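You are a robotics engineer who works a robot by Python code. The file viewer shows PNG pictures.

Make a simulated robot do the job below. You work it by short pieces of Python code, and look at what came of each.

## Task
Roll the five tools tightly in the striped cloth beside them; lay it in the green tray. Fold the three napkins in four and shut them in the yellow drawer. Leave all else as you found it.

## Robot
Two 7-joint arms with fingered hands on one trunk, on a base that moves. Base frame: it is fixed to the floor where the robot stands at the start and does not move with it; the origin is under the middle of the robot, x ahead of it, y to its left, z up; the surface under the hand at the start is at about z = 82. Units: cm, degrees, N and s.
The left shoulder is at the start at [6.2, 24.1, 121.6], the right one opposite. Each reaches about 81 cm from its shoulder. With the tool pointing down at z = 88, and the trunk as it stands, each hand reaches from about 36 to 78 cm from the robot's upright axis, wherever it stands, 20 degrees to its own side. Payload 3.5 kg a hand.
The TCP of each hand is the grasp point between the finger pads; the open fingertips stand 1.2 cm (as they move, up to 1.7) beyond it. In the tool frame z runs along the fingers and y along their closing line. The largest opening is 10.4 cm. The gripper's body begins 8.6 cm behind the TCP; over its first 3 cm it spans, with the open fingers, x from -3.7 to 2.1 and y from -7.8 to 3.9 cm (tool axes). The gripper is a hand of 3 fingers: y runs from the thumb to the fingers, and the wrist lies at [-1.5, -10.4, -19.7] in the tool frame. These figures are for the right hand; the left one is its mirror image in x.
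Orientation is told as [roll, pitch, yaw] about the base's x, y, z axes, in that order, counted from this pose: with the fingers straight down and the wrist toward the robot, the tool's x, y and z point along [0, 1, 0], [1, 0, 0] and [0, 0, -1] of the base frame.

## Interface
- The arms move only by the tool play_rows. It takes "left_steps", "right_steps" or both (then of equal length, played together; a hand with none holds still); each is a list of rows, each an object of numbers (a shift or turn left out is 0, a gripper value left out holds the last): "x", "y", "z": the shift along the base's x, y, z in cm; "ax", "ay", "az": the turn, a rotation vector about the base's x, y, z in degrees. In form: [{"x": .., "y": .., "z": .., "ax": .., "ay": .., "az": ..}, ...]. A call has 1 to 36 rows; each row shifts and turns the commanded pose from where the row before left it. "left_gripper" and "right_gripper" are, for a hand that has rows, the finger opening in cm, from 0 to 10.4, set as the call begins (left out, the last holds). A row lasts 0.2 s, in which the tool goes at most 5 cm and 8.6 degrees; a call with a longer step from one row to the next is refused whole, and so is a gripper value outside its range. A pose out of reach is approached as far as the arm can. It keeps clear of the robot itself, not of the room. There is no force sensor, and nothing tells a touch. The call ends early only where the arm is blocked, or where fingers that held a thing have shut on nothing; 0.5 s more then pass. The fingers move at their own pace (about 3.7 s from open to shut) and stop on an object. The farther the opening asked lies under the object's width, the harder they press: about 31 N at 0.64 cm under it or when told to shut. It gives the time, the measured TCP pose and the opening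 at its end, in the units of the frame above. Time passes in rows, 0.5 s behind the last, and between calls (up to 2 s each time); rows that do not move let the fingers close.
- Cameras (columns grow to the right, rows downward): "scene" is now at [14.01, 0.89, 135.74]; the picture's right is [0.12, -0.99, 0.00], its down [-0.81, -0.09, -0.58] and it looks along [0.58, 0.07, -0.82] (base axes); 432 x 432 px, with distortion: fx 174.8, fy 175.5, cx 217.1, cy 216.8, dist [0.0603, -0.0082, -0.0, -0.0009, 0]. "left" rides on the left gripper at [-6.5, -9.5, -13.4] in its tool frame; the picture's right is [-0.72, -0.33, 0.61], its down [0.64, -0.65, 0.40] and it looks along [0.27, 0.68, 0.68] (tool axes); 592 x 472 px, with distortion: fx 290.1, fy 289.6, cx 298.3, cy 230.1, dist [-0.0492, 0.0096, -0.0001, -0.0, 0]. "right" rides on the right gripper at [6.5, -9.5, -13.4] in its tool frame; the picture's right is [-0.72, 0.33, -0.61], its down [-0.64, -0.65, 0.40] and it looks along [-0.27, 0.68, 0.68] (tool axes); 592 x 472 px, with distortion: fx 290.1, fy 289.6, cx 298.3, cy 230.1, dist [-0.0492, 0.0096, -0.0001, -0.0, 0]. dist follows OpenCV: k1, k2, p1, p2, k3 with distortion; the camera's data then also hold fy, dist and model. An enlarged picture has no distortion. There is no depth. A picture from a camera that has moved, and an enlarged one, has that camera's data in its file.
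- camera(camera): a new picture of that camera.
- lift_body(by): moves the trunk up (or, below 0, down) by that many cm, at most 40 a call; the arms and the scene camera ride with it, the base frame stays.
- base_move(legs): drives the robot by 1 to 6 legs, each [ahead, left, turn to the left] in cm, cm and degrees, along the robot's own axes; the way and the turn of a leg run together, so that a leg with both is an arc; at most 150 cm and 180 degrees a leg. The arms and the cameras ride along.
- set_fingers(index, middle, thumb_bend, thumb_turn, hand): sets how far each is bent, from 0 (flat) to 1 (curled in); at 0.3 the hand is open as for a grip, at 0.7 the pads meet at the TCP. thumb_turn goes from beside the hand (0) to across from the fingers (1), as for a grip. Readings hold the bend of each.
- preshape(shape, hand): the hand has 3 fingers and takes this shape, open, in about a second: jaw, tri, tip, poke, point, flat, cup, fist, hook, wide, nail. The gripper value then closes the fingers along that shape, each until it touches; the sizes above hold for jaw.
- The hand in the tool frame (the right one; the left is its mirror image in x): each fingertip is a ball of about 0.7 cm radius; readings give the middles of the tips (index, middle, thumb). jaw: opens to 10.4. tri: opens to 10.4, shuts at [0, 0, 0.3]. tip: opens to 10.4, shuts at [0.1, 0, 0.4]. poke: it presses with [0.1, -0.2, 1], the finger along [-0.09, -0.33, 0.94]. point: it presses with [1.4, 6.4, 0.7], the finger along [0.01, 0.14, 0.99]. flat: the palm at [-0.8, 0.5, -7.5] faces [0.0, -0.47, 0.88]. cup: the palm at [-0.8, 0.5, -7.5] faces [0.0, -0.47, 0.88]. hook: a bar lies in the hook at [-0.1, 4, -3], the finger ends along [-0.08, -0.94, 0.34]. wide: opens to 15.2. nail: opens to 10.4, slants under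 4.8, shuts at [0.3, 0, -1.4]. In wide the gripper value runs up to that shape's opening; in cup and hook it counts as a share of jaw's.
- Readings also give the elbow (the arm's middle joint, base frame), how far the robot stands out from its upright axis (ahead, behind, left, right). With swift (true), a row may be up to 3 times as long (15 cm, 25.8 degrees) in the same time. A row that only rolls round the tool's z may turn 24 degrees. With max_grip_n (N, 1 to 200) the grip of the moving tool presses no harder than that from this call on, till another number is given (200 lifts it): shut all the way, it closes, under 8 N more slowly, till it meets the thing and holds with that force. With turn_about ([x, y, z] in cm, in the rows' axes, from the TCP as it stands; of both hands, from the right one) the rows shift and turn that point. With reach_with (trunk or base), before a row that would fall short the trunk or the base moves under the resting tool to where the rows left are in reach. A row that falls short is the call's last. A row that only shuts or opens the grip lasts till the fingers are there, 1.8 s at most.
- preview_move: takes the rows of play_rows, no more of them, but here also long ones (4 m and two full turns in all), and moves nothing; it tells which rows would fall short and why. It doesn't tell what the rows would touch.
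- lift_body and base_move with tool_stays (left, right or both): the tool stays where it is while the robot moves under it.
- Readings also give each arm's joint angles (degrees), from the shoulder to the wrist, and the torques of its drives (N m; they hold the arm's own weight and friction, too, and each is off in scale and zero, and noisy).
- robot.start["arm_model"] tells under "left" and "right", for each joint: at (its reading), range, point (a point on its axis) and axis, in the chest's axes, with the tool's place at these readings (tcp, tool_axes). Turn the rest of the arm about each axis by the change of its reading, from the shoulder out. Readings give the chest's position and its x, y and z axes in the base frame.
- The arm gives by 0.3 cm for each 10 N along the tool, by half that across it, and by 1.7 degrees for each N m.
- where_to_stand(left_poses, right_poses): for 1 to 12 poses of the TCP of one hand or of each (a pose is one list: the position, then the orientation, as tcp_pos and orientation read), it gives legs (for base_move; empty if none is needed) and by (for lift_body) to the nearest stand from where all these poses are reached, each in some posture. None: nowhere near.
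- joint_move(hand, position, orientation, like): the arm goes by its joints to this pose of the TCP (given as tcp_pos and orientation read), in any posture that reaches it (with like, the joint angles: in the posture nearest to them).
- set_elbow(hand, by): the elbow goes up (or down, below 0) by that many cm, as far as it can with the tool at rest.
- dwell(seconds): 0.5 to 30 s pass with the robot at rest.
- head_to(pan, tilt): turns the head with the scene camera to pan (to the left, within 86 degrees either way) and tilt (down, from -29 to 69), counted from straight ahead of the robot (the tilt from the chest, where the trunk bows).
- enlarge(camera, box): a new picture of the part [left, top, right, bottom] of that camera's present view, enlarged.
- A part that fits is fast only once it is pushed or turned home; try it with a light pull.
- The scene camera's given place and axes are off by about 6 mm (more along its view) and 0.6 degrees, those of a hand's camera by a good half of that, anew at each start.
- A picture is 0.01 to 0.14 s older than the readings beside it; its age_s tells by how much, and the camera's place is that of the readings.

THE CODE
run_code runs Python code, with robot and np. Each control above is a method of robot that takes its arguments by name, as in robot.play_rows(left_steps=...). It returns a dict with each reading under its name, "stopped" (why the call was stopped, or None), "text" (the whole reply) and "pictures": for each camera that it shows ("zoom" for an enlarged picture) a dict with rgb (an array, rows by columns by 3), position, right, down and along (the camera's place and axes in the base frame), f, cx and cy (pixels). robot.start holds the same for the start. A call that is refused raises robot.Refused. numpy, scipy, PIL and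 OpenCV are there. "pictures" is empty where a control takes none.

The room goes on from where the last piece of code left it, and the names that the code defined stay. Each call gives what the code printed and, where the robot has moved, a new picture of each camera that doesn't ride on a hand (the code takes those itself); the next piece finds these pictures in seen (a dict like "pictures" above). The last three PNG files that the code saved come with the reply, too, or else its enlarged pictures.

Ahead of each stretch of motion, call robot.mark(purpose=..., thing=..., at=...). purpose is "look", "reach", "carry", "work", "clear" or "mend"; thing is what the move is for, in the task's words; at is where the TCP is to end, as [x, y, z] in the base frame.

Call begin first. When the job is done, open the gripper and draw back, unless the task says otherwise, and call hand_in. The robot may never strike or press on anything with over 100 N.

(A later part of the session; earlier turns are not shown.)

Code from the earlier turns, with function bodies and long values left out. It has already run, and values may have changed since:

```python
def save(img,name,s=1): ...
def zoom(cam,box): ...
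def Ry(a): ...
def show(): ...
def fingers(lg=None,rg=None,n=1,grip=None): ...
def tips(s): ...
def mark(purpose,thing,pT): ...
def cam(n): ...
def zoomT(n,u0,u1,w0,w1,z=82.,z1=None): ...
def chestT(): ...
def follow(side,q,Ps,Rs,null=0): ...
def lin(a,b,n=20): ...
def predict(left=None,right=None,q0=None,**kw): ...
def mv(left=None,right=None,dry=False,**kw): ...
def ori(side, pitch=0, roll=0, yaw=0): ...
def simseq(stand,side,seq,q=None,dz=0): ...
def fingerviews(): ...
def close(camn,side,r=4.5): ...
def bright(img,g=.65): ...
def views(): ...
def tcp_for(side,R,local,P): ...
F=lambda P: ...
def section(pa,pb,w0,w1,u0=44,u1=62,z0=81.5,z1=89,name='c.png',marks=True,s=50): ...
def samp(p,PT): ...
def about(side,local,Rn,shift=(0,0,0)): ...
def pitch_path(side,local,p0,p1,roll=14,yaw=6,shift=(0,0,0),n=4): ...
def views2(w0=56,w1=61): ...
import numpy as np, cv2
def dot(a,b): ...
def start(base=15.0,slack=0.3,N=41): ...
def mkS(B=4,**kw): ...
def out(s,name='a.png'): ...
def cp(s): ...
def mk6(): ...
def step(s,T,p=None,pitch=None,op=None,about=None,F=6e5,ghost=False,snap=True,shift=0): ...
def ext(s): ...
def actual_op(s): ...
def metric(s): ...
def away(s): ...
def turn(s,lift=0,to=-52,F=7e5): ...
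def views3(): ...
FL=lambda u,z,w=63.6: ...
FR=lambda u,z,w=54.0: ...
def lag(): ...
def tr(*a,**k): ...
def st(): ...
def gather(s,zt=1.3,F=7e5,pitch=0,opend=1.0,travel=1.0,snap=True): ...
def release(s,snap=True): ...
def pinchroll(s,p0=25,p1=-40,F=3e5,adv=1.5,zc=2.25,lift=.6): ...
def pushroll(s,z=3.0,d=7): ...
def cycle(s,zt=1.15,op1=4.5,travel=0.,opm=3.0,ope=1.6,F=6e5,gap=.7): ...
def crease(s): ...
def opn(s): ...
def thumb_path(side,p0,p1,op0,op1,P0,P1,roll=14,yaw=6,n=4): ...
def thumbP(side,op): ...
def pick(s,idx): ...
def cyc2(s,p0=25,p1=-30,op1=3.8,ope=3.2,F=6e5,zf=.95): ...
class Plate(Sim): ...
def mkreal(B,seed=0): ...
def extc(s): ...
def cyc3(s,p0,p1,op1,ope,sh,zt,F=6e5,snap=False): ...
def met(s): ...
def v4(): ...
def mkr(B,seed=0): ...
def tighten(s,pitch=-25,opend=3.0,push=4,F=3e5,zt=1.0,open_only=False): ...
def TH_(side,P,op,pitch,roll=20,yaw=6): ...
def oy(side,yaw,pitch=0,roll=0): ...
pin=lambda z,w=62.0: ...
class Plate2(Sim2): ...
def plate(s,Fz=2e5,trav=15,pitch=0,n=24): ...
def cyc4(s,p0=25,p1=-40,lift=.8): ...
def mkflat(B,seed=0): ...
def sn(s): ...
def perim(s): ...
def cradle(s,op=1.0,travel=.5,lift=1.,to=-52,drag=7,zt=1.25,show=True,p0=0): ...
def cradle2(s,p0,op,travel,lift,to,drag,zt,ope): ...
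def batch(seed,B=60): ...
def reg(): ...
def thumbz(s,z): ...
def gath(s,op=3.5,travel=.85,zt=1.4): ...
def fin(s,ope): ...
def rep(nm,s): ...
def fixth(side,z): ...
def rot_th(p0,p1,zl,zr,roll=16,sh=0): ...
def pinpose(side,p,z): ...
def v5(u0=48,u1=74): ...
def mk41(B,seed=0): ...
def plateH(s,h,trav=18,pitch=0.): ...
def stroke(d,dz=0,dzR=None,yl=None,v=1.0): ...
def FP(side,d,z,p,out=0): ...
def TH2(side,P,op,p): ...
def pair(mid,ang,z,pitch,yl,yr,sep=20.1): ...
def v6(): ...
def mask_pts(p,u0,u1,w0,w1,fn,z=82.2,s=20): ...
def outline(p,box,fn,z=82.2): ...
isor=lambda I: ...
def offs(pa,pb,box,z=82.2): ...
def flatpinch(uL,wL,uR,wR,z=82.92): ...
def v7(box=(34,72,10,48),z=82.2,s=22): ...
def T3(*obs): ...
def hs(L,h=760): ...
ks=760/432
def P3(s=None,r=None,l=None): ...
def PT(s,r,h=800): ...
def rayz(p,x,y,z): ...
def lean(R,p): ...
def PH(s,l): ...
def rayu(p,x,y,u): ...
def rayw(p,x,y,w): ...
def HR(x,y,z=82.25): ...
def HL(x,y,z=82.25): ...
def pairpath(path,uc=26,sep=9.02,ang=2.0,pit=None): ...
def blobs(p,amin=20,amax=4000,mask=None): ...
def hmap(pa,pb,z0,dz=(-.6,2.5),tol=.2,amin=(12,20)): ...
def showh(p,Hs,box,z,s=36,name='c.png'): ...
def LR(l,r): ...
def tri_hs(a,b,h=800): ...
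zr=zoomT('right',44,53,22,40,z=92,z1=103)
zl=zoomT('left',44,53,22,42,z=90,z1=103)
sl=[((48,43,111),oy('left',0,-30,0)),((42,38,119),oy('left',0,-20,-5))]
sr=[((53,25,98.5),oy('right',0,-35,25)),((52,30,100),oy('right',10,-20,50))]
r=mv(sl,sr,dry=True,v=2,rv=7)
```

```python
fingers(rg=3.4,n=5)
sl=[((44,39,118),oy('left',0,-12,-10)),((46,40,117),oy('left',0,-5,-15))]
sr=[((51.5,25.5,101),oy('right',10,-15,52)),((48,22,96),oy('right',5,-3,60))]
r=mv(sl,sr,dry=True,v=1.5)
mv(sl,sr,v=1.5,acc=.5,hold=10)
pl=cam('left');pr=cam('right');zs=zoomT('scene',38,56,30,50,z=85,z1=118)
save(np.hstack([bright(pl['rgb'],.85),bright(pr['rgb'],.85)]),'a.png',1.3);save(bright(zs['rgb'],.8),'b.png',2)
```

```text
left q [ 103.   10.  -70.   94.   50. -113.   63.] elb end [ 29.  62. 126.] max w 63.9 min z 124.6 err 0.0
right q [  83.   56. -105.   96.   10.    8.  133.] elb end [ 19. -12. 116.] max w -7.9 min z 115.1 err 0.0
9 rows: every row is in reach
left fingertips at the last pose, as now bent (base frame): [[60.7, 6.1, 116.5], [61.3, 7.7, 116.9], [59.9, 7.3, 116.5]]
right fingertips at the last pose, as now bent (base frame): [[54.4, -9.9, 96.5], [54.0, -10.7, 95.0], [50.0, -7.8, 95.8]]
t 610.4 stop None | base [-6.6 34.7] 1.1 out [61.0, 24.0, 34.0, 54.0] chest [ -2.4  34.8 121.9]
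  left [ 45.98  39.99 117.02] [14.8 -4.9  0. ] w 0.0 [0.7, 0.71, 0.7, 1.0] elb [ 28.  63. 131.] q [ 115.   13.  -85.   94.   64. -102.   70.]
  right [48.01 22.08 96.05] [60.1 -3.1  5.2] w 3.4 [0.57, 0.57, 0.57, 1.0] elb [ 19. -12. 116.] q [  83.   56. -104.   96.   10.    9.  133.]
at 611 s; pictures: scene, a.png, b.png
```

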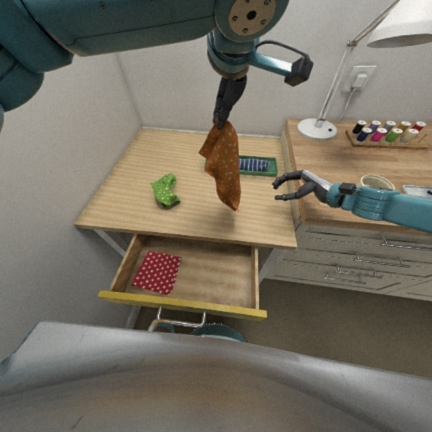

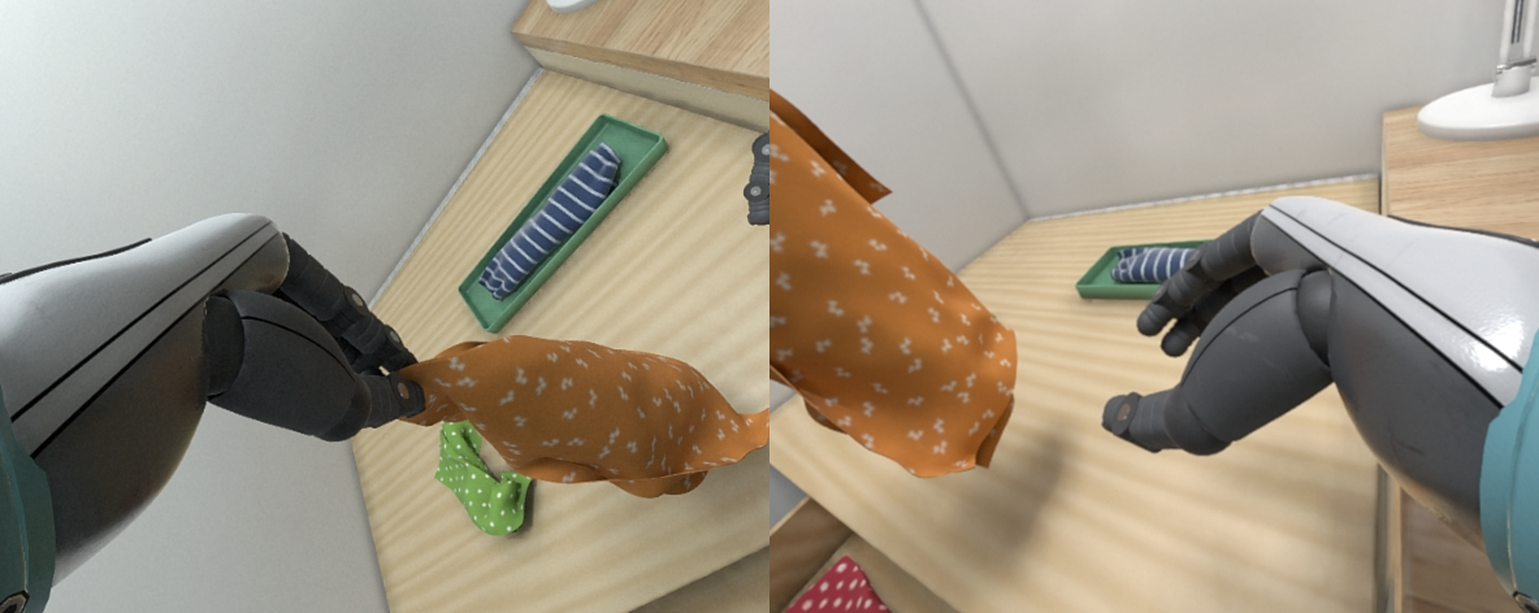

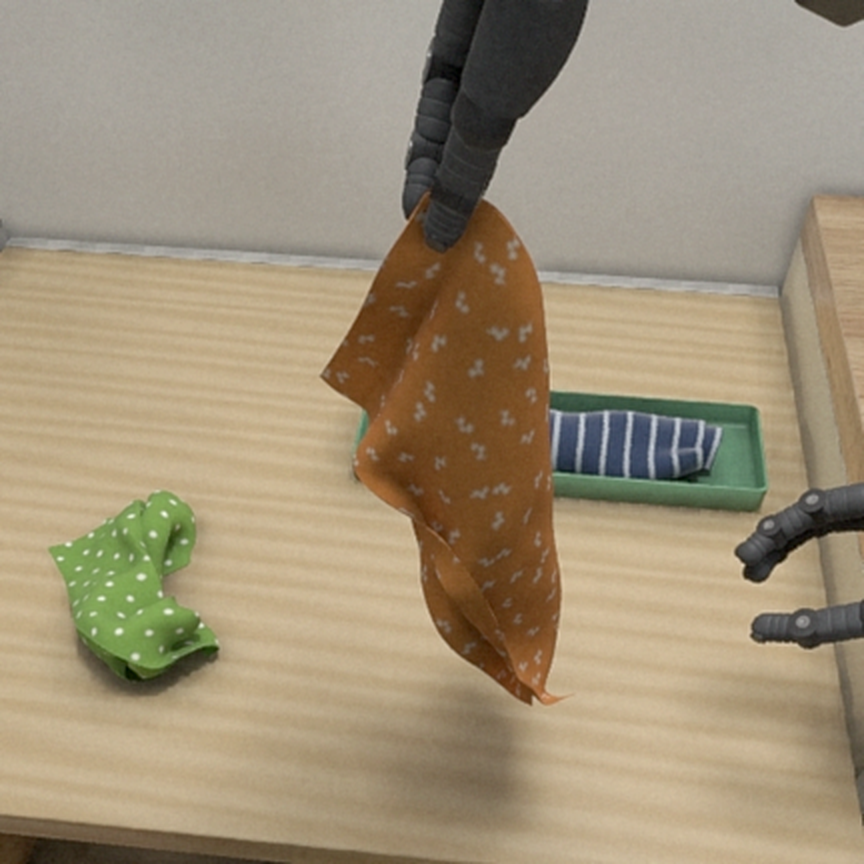

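```python
zs=zoomT('scene',38,54,30,48,z=85,z1=106);zr=zoomT('right',38,54,31,44,z=85,z1=104);zl=zoomT('left',38,54,30,46,z=85,z1=106)
save(hs([zs,zr],760),'a.png',1);save(hs([zl],760),'b.png',1)
```

```text
at 611 s; pictures: a.png, b.png
```

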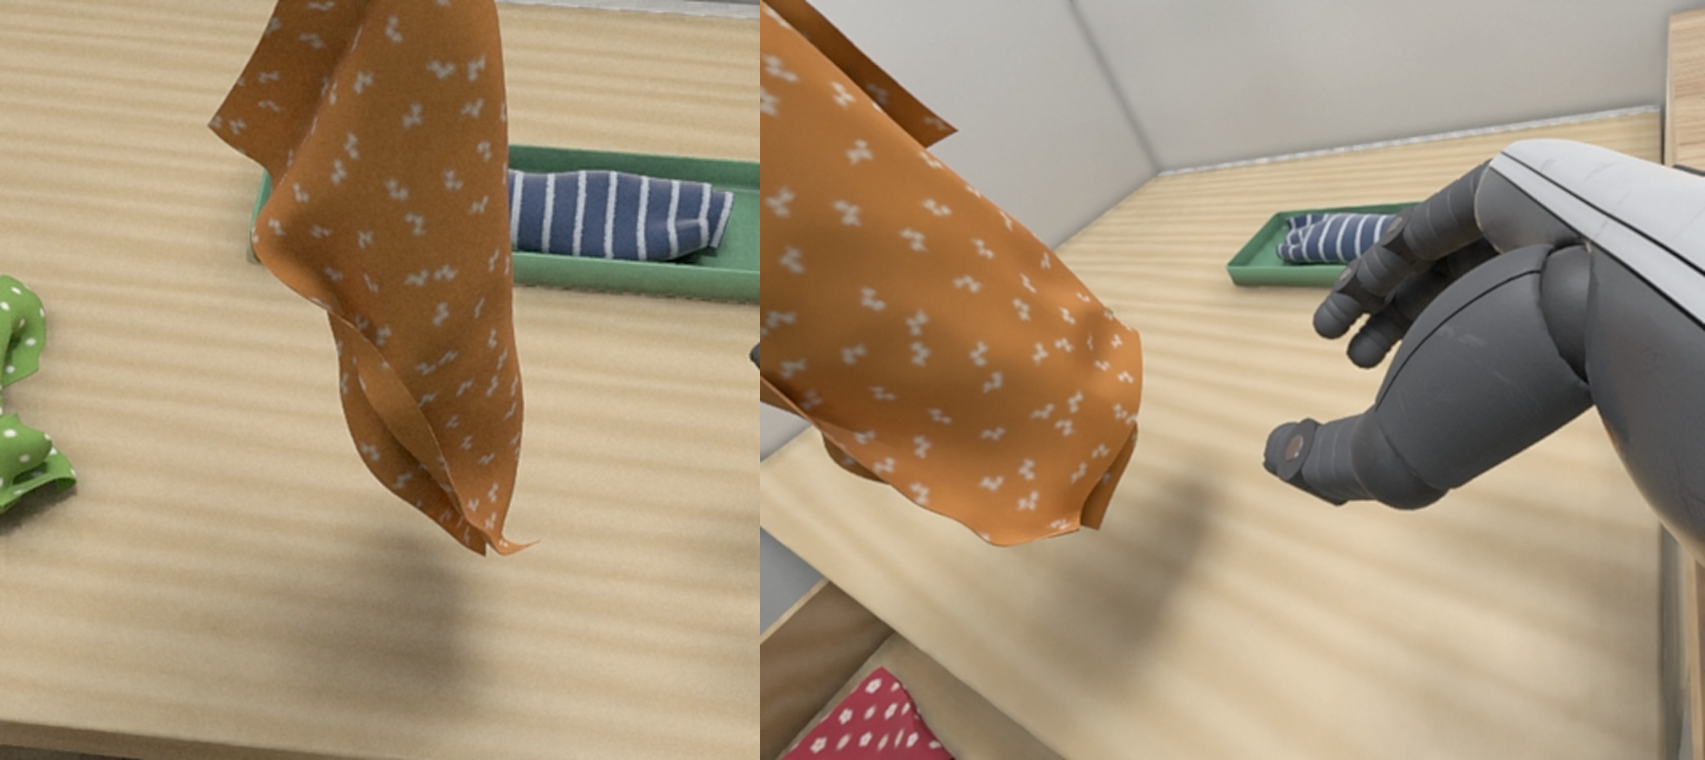

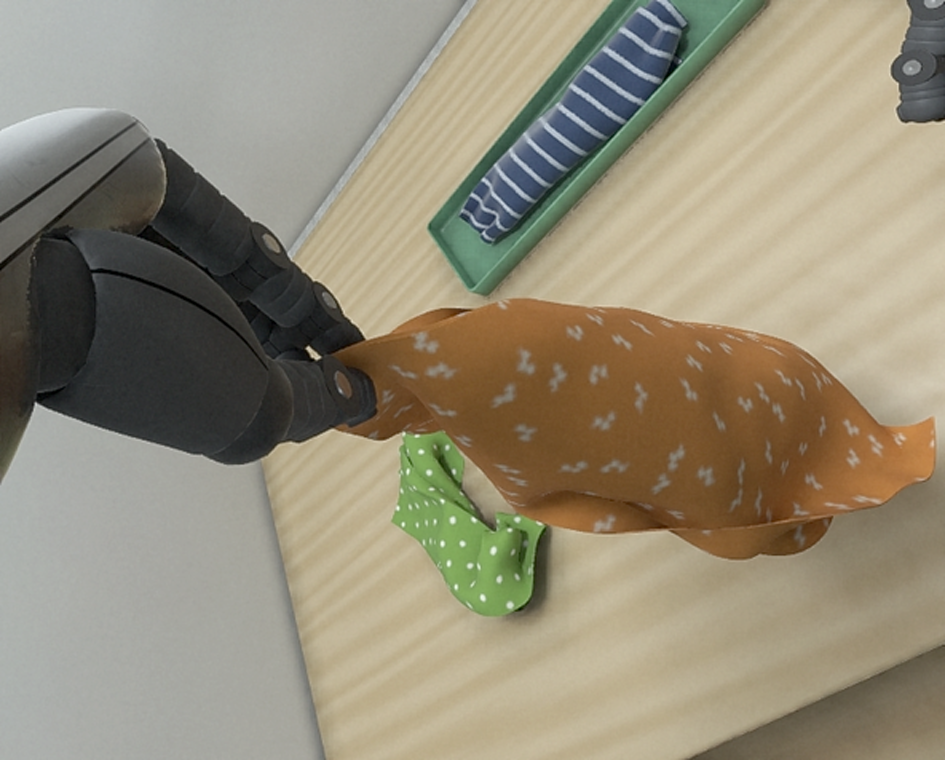

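```python
print('K1',P3((540,541),(1080,527),(935,417)),P3((540,541),None,(935,417)))
print('mark',P3((504,543),(1060,525),(897,436)))
print('edge',P3((503,555),(1000,545),(932,477)))
print('m2',P3((497,518),(1027,500),(850,455)))
print('K3',P3((485,555),(1099,530),None),'K2',[rayz(zs,208/ks,125/ks,z) for z in(103,104,105)])
```

```text
K1 (array([42.2, 32.2, 92.1]), array([0.11, 0.3 , 0.21])) (array([42. , 32.2, 92.2]), array([0.06, 0.06]))
mark (array([42.2, 33.8, 91.8]), array([0.14, 0.18, 0.06]))
edge (array([40.4, 33.9, 93.2]), array([0.11, 0.26, 0.16]))
m2 (array([42.2, 34.8, 93.3]), array([0.56, 0.16, 0.61]))
K3 (array([43.3, 34.5, 89.4]), array([0.12, 0.12])) K2 [array([ 53.6,  48. , 103. ]), array([ 52.2,  47.7, 104. ]), array([ 50.8,  47.3, 105. ])]
at 611 s; pictures: none, as the robot has not moved
```

```python
RK=Ry(-28)@oy('right',0,0,75)
sr=[((43,27,93.3),RK),((41.9,33.1,92.35),RK)]
r=mv(None,sr,dry=True,v=1.4,rv=6)
if 'every row' in r['text']:
    mark('reach','orange napkin',(41.9,33.1,92.35))
    mv(None,sr,v=1.4,rv=6,acc=.4,rg=3,quiet=True,hold=1);print(tips('right').round(1))
    zs=zoomT('scene',38,47,28,38,z=88,z1=97);zr=zoomT('right',38,46,30,37,z=89,z1=96);zl=zoomT('left',38,47,28,38,z=88,z1=97)
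    save(hs([zs,zr],760),'a.png',1);save(hs([zl],600),'b.png',1)
```

```text
right q [ 24.  33. -48.  94.   5.  16.  89.] elb end [10. -4. 97.] max w -3.7 min z 96.9 err 0.0
11 rows: every row is in reach
right fingertips at the last pose, as now bent (base frame): [[55.2, 2.7, 94.0], [55.6, 1.9, 92.5], [51.7, 4.8, 91.2]]
[[43.7 33.8 93.8]
 [44.5 33.3 92.3]
 [40.  33.5 91.3]]
at 614 s; pictures: scene, a.png, b.png
```

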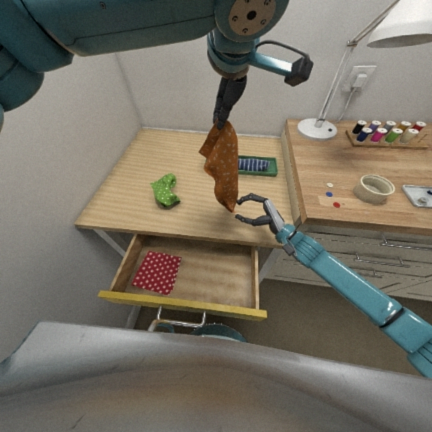

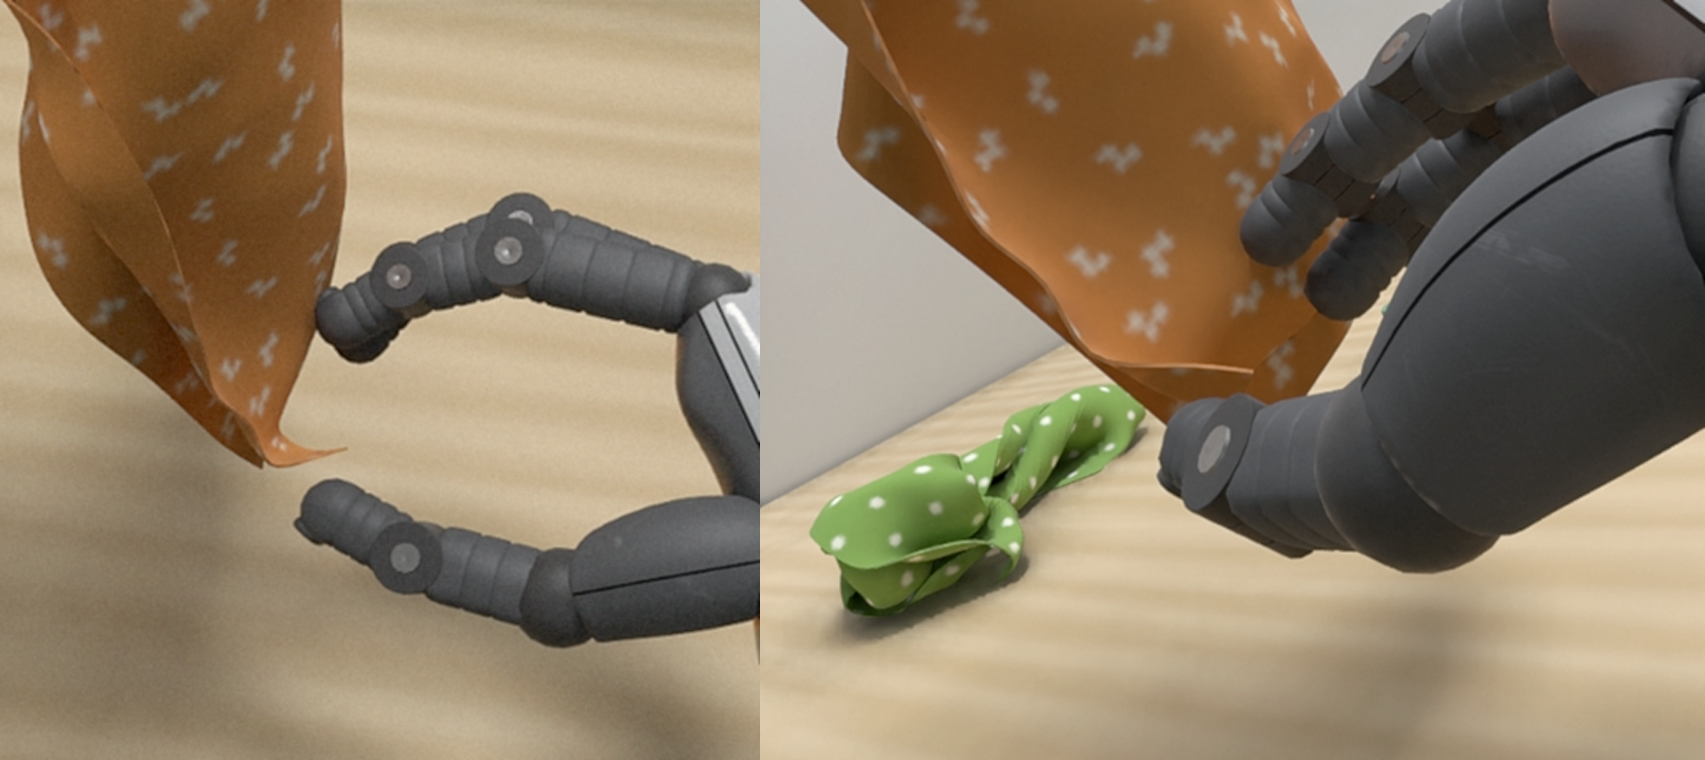

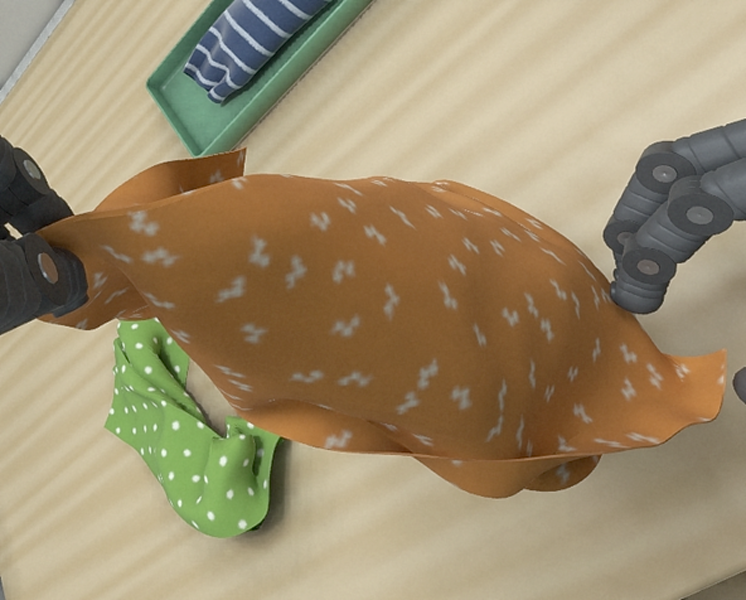

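```python
mv(None,[((41.4,34.2,92.15),RK)],v=.4,acc=.2,rg=0,grip=10,hold=5,quiet=True);st()
zs=zoomT('scene',38,47,28,38,z=88,z1=97);zr=zoomT('right',38,46,30,37,z=89,z1=96);zl=zoomT('left',38,47,28,38,z=88,z1=97)
save(hs([zs,zr],760),'a.png',1);save(hs([zl],600),'b.png',1)
```

```text
0.0 0.0 [0.02, 0.09] [[46.48, 116.54], [45.94, 116.97], [44.98, 116.55]] [[41.21, 92.66], [41.98, 91.23], [40.93, 91.81]] None
at 617 s; pictures: scene, a.png, b.png
```

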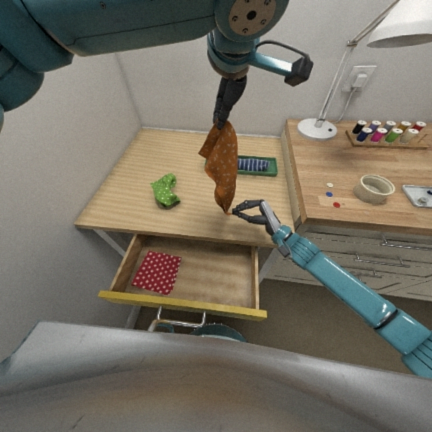

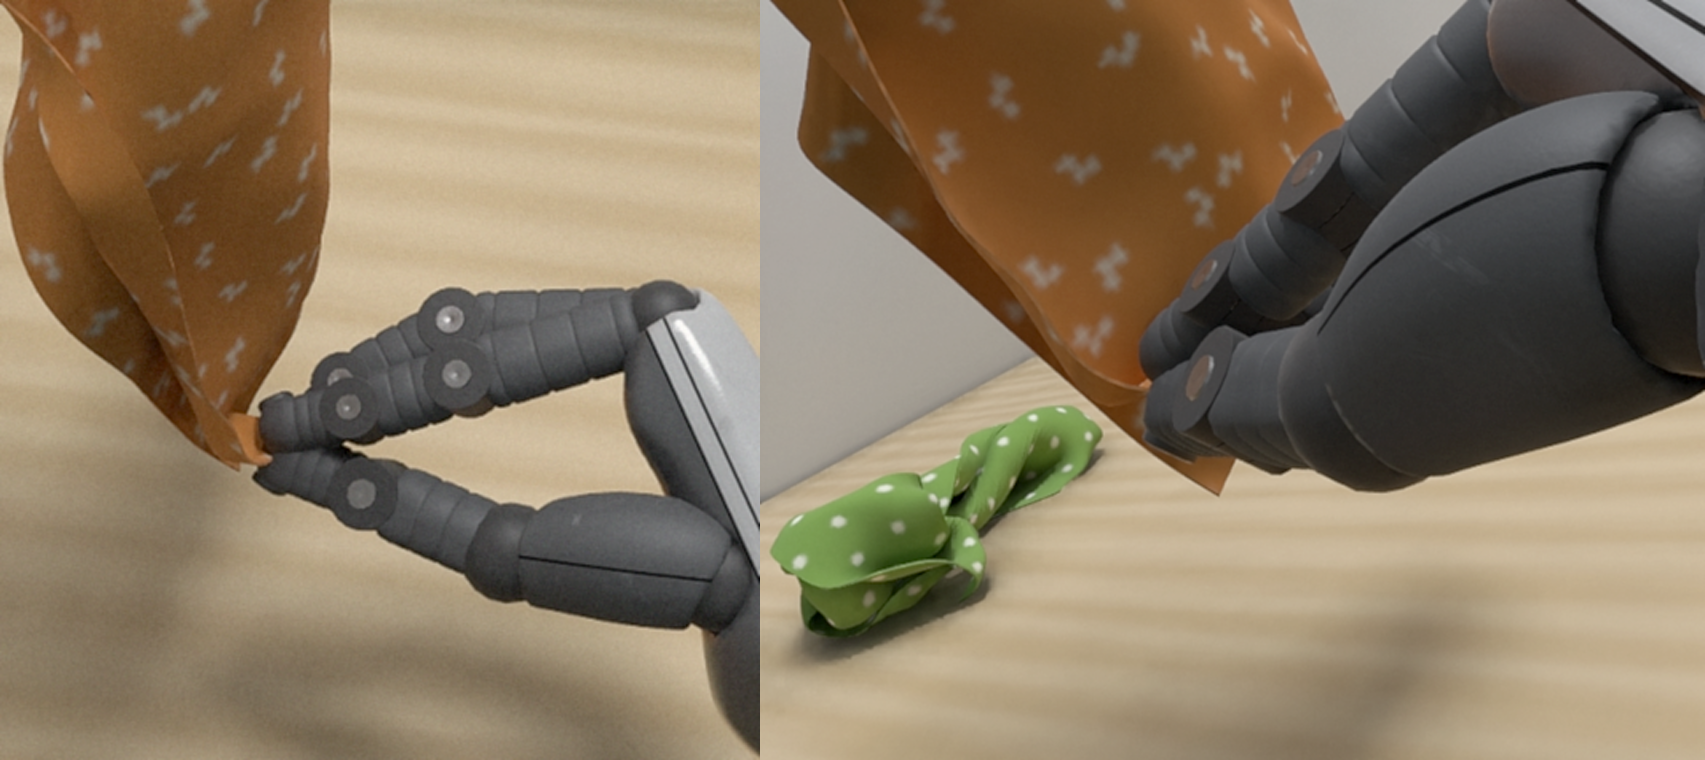

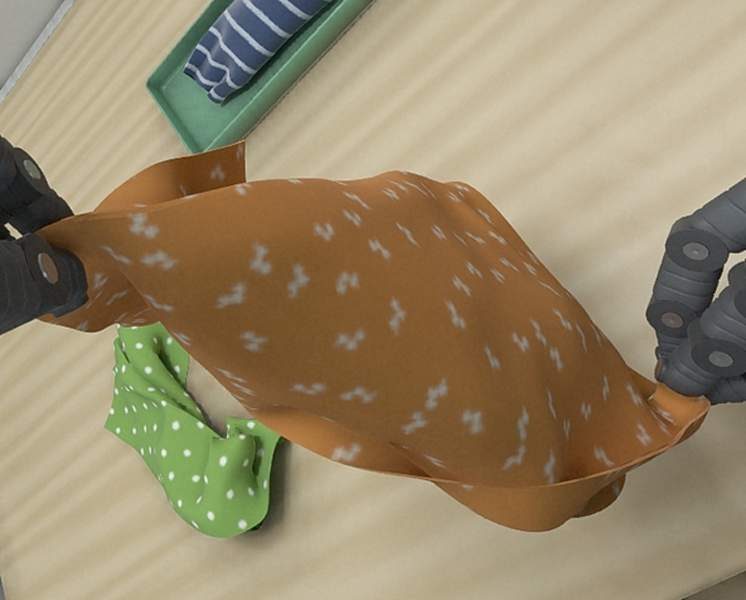

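```python
mark('work','orange napkin',(46,28,121))
sl=[((46,46,113),oy('left',0,-5,0)),((46,46,104),oy('left',0,-3,30)),((46,40,99),oy('left',0,0,55))]
sr=[((43.5,26.5,103),Ry(-20)@oy('right',0,0,55)),((45.5,25.5,115),Ry(-12)@oy('right',0,0,35)),((46,28,121),Ry(-8)@oy('right',0,0,25))]
for a,b in zip(sl,sr): print(np.linalg.norm(np.subtract(a[0],b[0])).round(1),end=' ')
r=mv(sl,sr,dry=True,v=2)
if 'every row' in r['text']:
    mv(sl,sr,v=2,acc=.5,hold=2)
    pl=cam('left');pr=cam('right');zs=zoomT('scene',38,54,20,46,z=84,z1=122)
    save(np.hstack([bright(pl['rgb'],.85),bright(pr['rgb'],.85)]),'a.png',1.3);save(bright(zs['rgb'],.8),'b.png',2)
```

```text
22.1 23.3 25.1 left q [ 66.  47. -75. 109.  47. -28.  91.] elb end [ 19.  79. 111.] max w 80.5 min z 110.7 err 0.0
right q [ 98.  38. -62. 112.  65. -82.  79.] elb end [ 26.  -5. 124.] max w -3.0 min z 96.4 err 0.0
18 rows: every row is in reach
left fingertips at the last pose, as now bent (base frame): [[60.6, 5.9, 99.2], [60.8, 6.9, 97.8], [59.6, 6.9, 98.8]]
right fingertips at the last pose, as now bent (base frame): [[54.1, -2.6, 121.0], [53.4, -3.9, 120.2], [53.3, -2.9, 120.6]]
t 622.0 stop None | base [-6.6 34.7] 1.1 out [57.0, 24.0, 51.0, 48.0] chest [ -2.4  34.8 121.8]
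  left [45.96 40.   99.01] [-54.9   0.3   0.2] w 0.0 [0.7, 0.71, 0.7, 1.0] elb [ 19.  79. 110.] q [ 65.  46. -74. 109.  47. -29.  90.]
  right [ 46.02  28.07 121.02] [25.  -8.2  0.1] w 0.0 [0.7, 0.71, 0.7, 1.0] elb [ 26.  -5. 123.] q [ 98.  38. -61. 112.  64. -82.  78.]
at 622 s; pictures: scene, a.png, b.png
```

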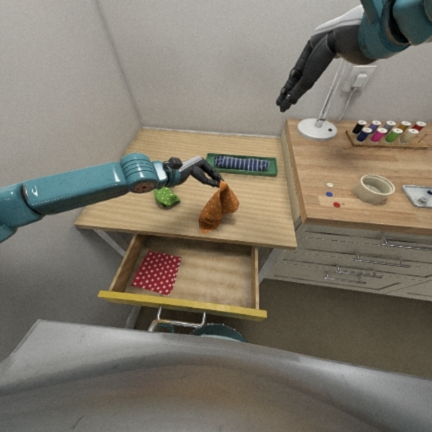

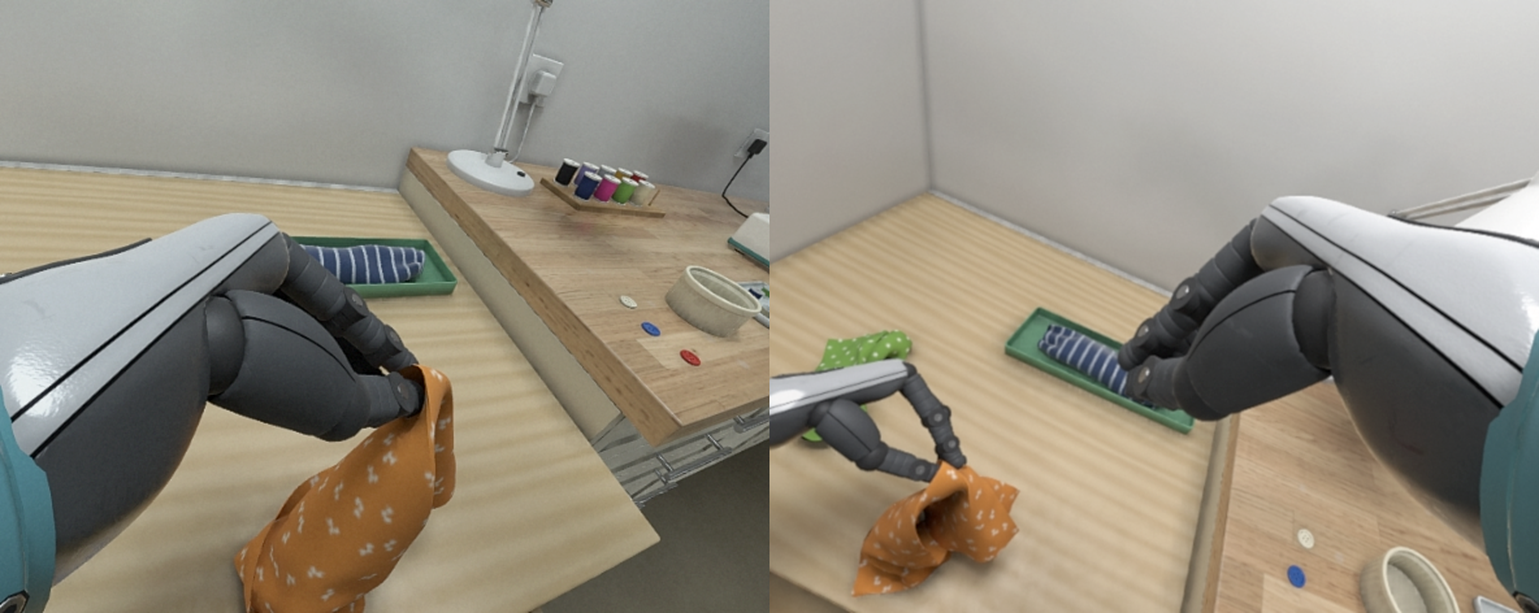

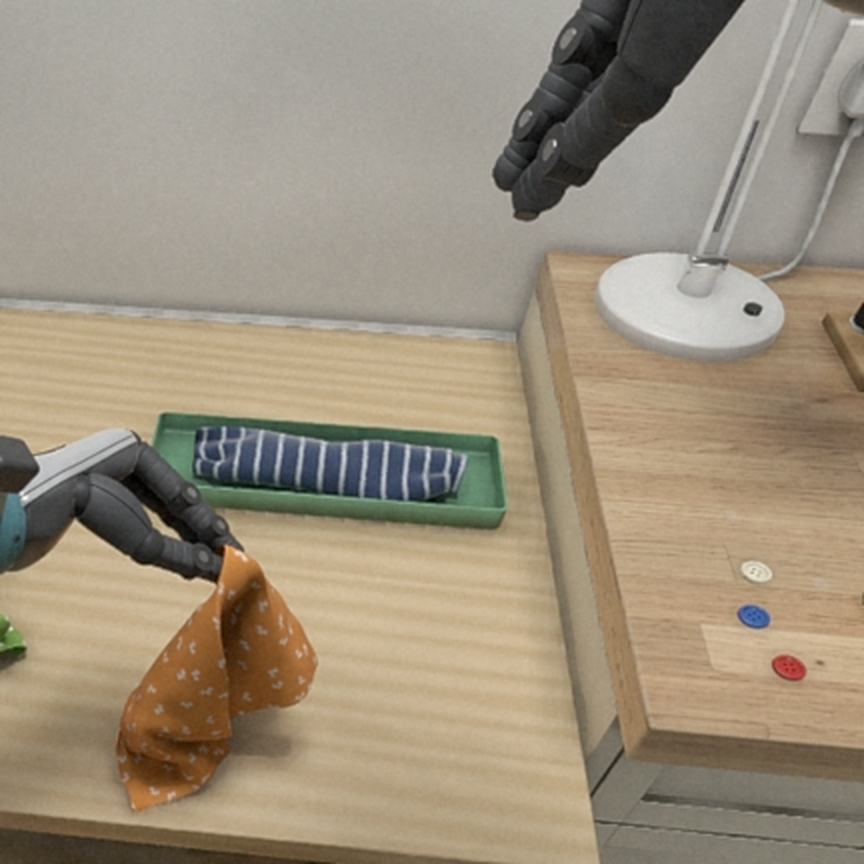

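```python
zs=zoomT('scene',36,54,30,48,z=82,z1=99);zr=zoomT('right',36,54,30,48,z=82,z1=99)
save(hs([zs,zr],800),'a.png',1)
```

```text
at 625 s; pictures: a.png
```

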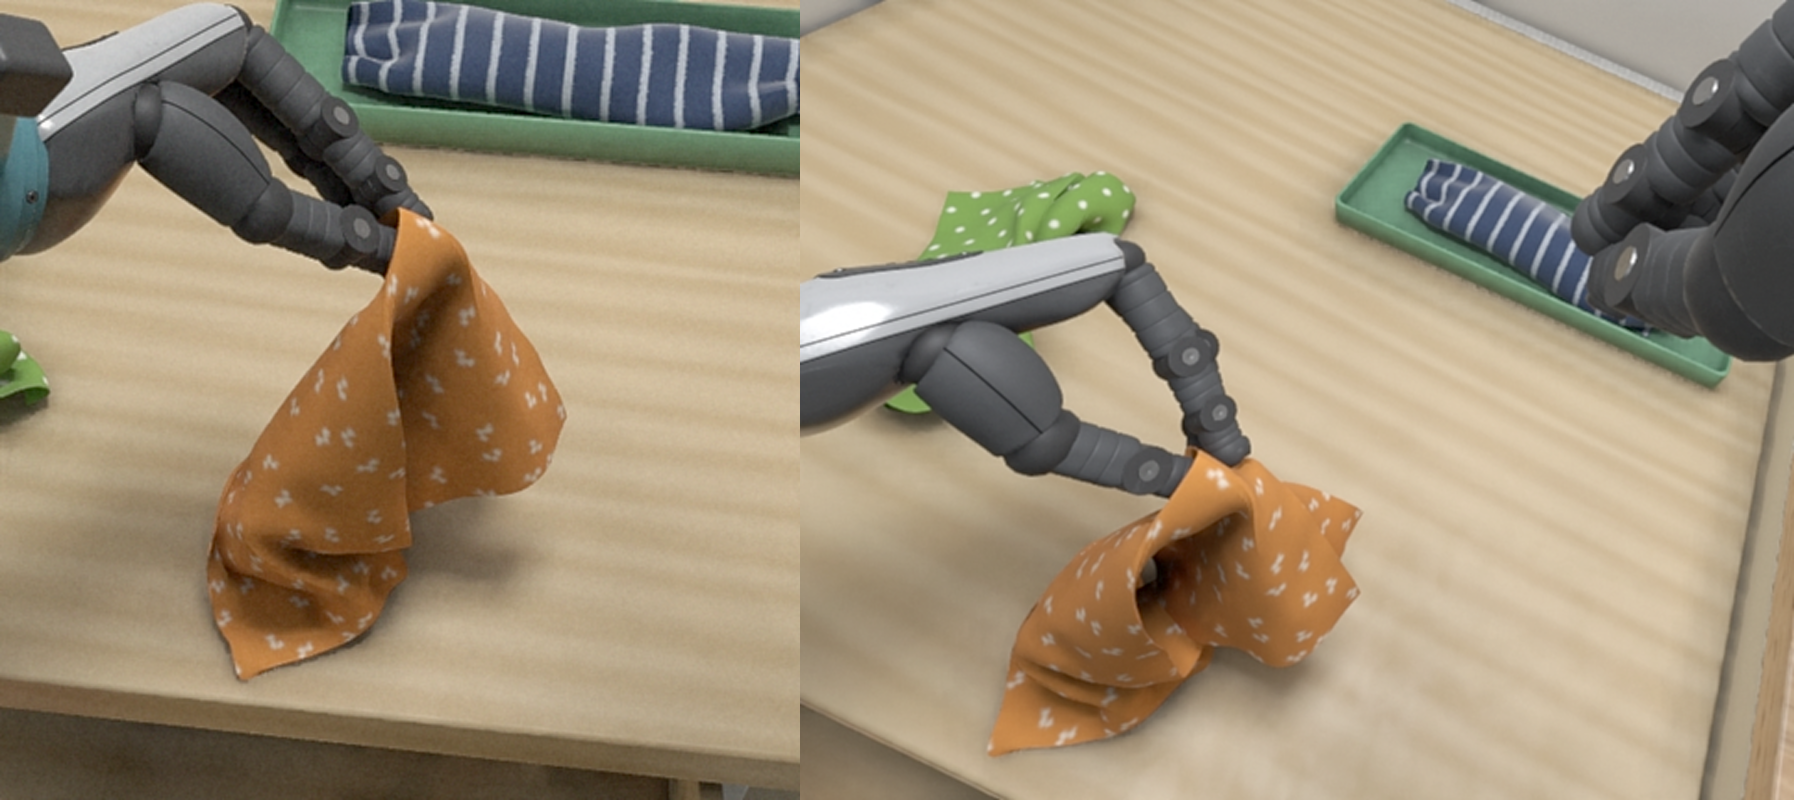

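```python
zl=cam('left')
print(PT((410,545),(1190,680)),PT((374,517),(1170,658)),PT((402,440),(1140,612)),PT((310,552),(1110,686)),PT((393,348),(1143,555)))
print('behind',PT((405,570),(1210,655)),PT((565,413),(1360,593)),PT((520,490),(1285,668)))
```

```text
(array([41.8, 38.8, 86. ]), array([0.13, 0.13])) (array([42. , 40.1, 87.1]), array([0.32, 0.32])) (array([41.6, 39.9, 93.2]), array([0.59, 0.59])) (array([40.4, 42.1, 86.3]), array([0.62, 0.62])) (array([42.5, 40.2, 96.9]), array([0.44, 0.44]))
behind (array([43.5, 39.4, 81.6]), array([0.11, 0.11])) (array([46.9, 33.4, 88.9]), array([0.01, 0.01])) (array([43.2, 34.8, 88.5]), array([0.06, 0.06]))
at 627 s; pictures: none, as the robot has not moved
```

```python
RK=oy('right',-28,0,60)
sr=[((42,27,108),oy('right',-10,-4,40)),((38,31,94),oy('right',-24,0,56)),((39.3,35.3,89.8),RK)]
r=mv(None,sr+[((41.7,40,87.9),RK)],dry=True,v=2.4)
if 'every row' in r['text']:
    mark('mend','orange napkin',(41.7,40,87.9))
    mv(None,sr,v=2.4,acc=.6,rg=2.8,quiet=True,hold=1);print(tips('right').round(1))
    zs=zoomT('scene',38,47,34,45,z=84,z1=93);zr=zoomT('right',39,46,35,44,z=84,z1=92)
    save(hs([zs,zr],800),'a.png',1)
```

```text
right q [ 37.  22. -74. 107. -25. -60. 141.] elb end [16.  2. 97.] max w 2.5 min z 97.0 err 0.0
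18 rows: every row is in reach
right fingertips at the last pose, as now bent (base frame): [[57.7, 9.3, 88.4], [57.0, 8.8, 86.8], [56.8, 9.8, 87.5]]
[[41.5 35.  90.2]
 [41.1 34.3 88.7]
 [37.4 36.7 89.7]]
at 633 s; pictures: scene, a.png
```

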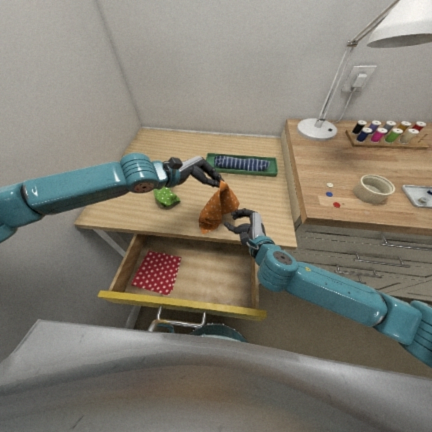

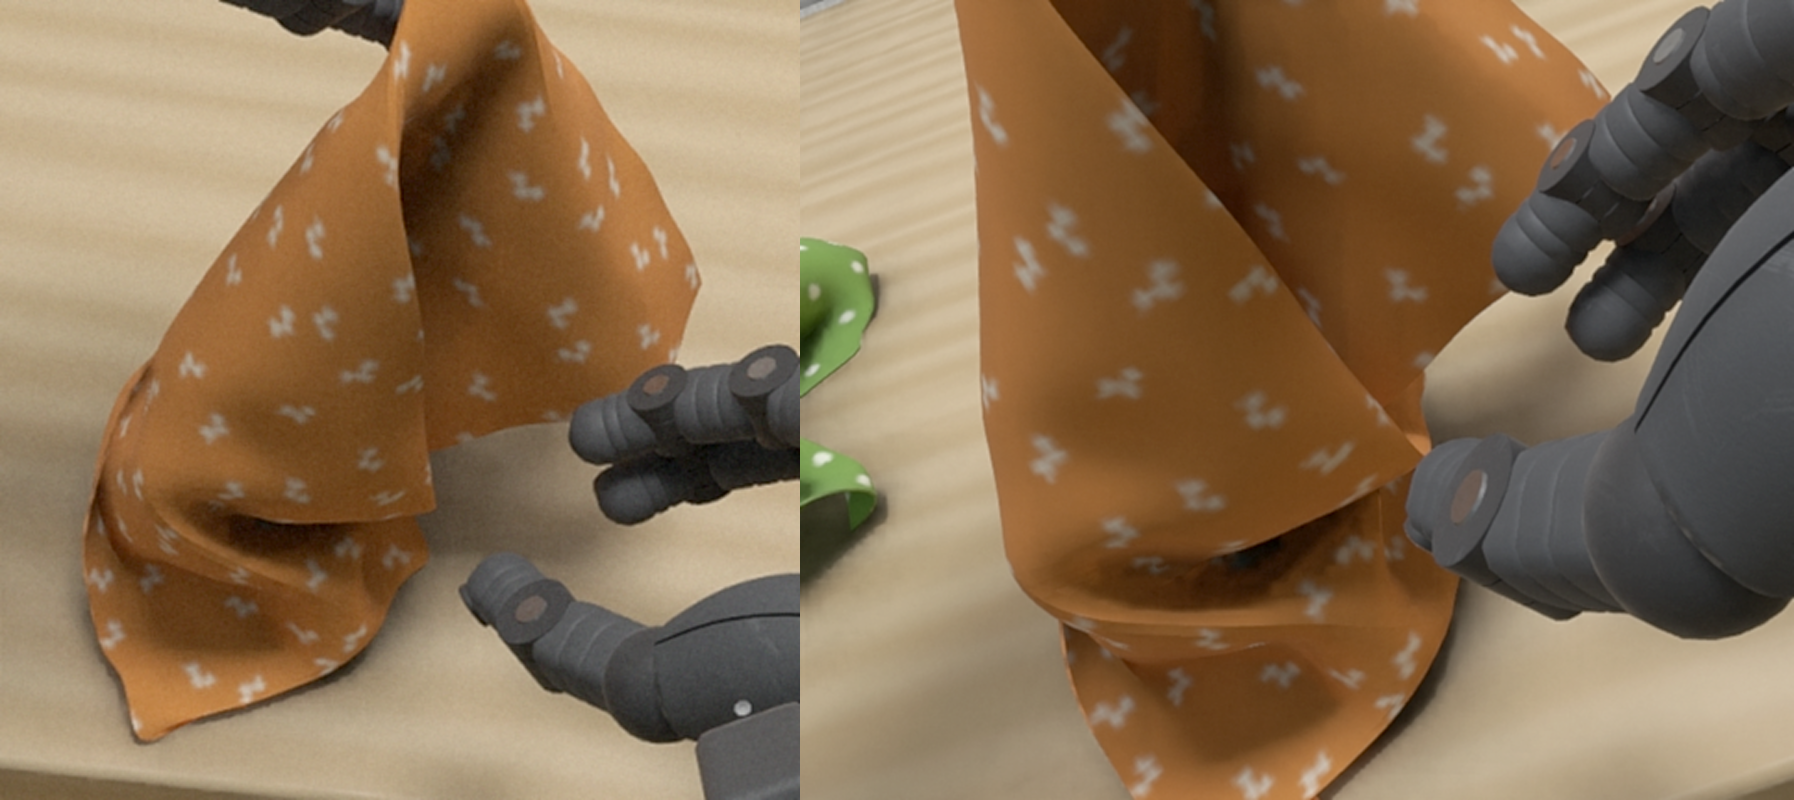

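```python
print(show())
```

```text
t 632.7 stop None | base [-6.6 34.7] 1.1 out [57.0, 24.0, 51.0, 44.0] chest [ -2.4  34.8 121.8]
  left [45.96 40.03 99.01] [-54.8   0.3   0.3] w 0.0 [0.7, 0.71, 0.7, 1.0] elb [ 19.  79. 110.] q [ 65.  46. -74. 109.  47. -29.  90.]
  right [39.33 35.44 89.84] [ 60.    0.2 -28. ] w 2.86 [0.59, 0.59, 0.58, 1.0] elb [14. -2. 98.] q [ 36.  31. -74. 119. -23. -62. 141.]
None
at 633 s; pictures: none, as the robot has not moved
```

```python
zs=zoomT('scene',33,55,28,52,z=82,z1=102)
pr=cam('right');pl=cam('left');ps=cam('scene')
save(hs([zs,pr],800),'a.png'); save(hs([ps,pl],800),'b.png')
print(tips('right'),tips('left'))
```

```text
[[41.52045447 35.00943615 90.17446367]
 [41.124238   34.29665702 88.68226448]
 [37.43591311 36.72486495 89.67194409]] [[46.41810561 39.41349714 99.19381224]
 [45.90531235 40.4440972  97.78373898]
 [44.92455849 39.69630414 98.80698255]]
at 633 s; pictures: a.png, b.png
```

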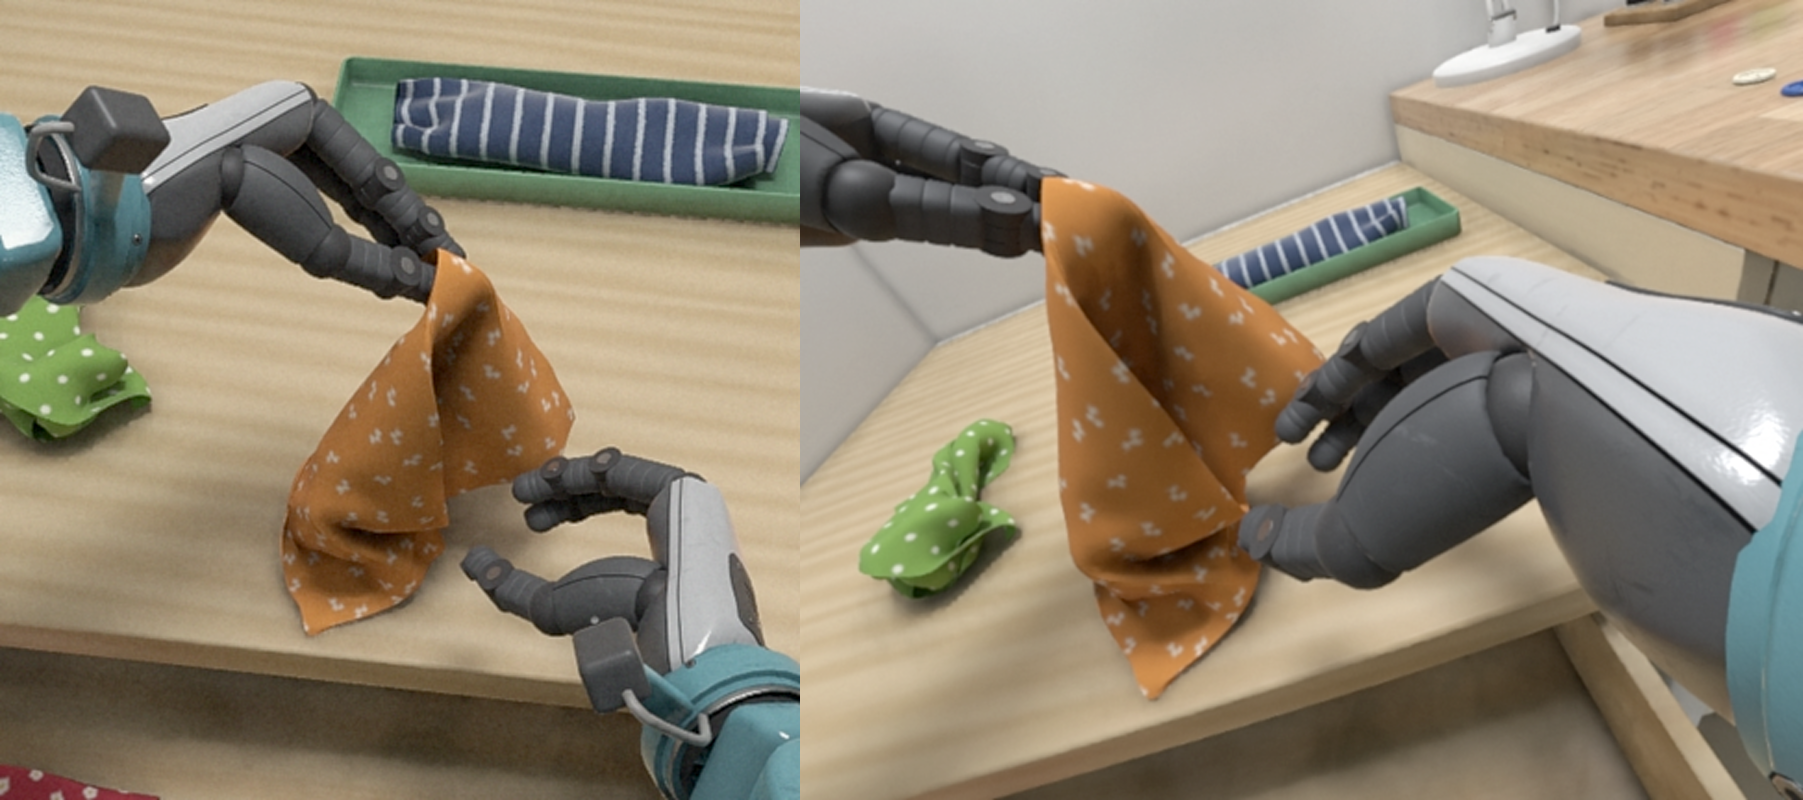

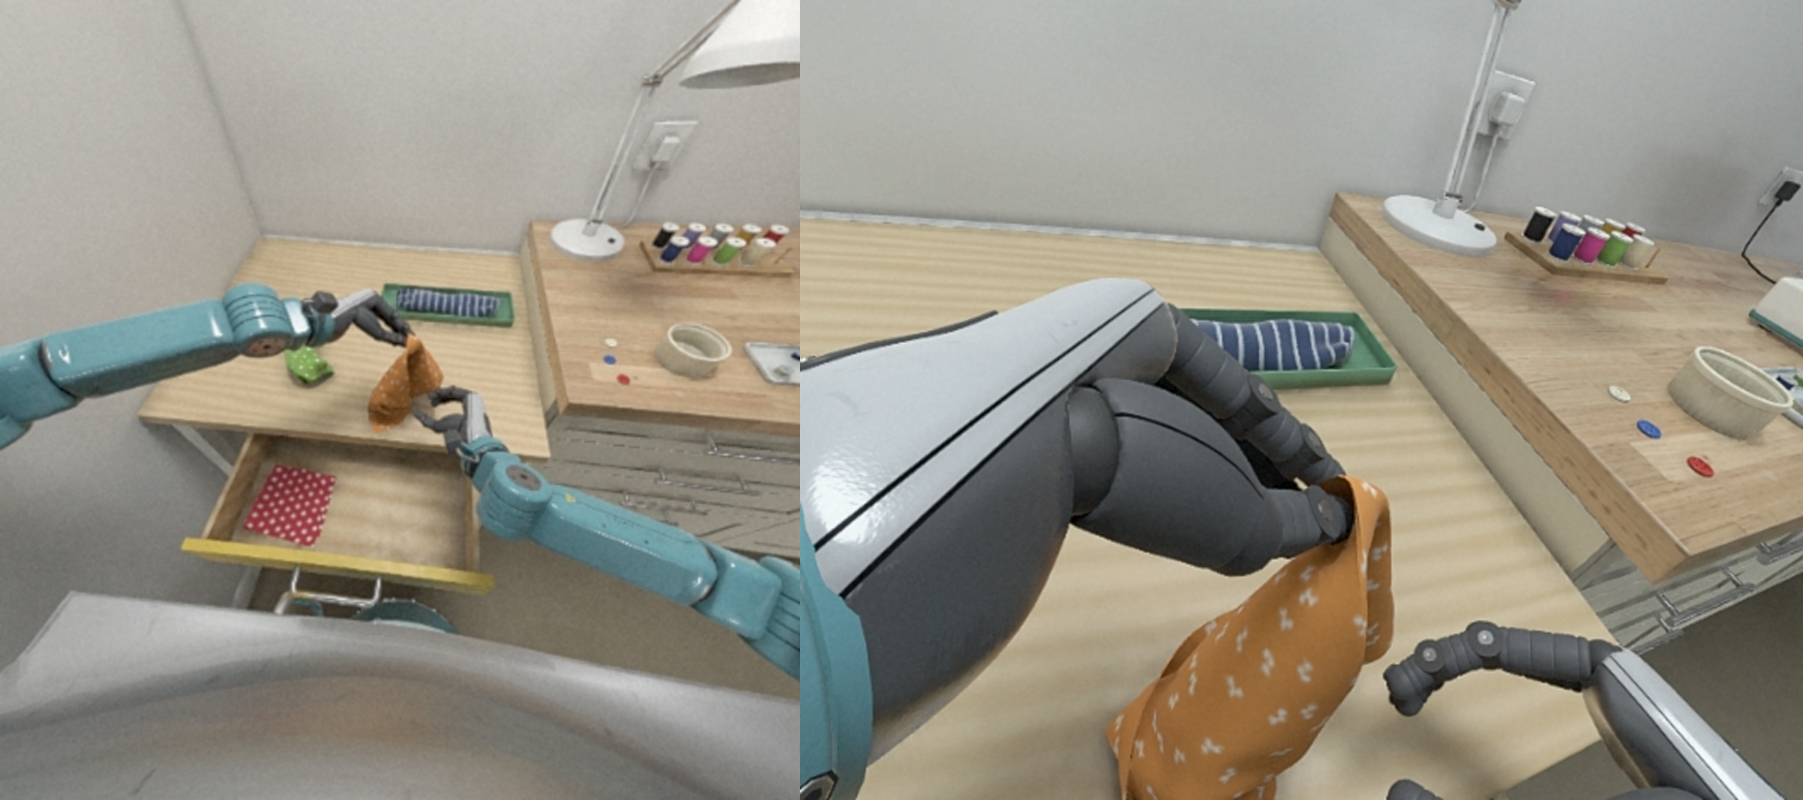

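```python
zs=zoomT('scene',36,48,33,46,z=82,z1=94)
zr=zoom('right',[150,180,350,420])
save(hs([zs,zr],800),'a.png'); print(zs['rgb'].shape,zr['rgb'].shape)
```

```text
(432, 432, 3) (476, 592, 3)
at 633 s; pictures: a.png
```

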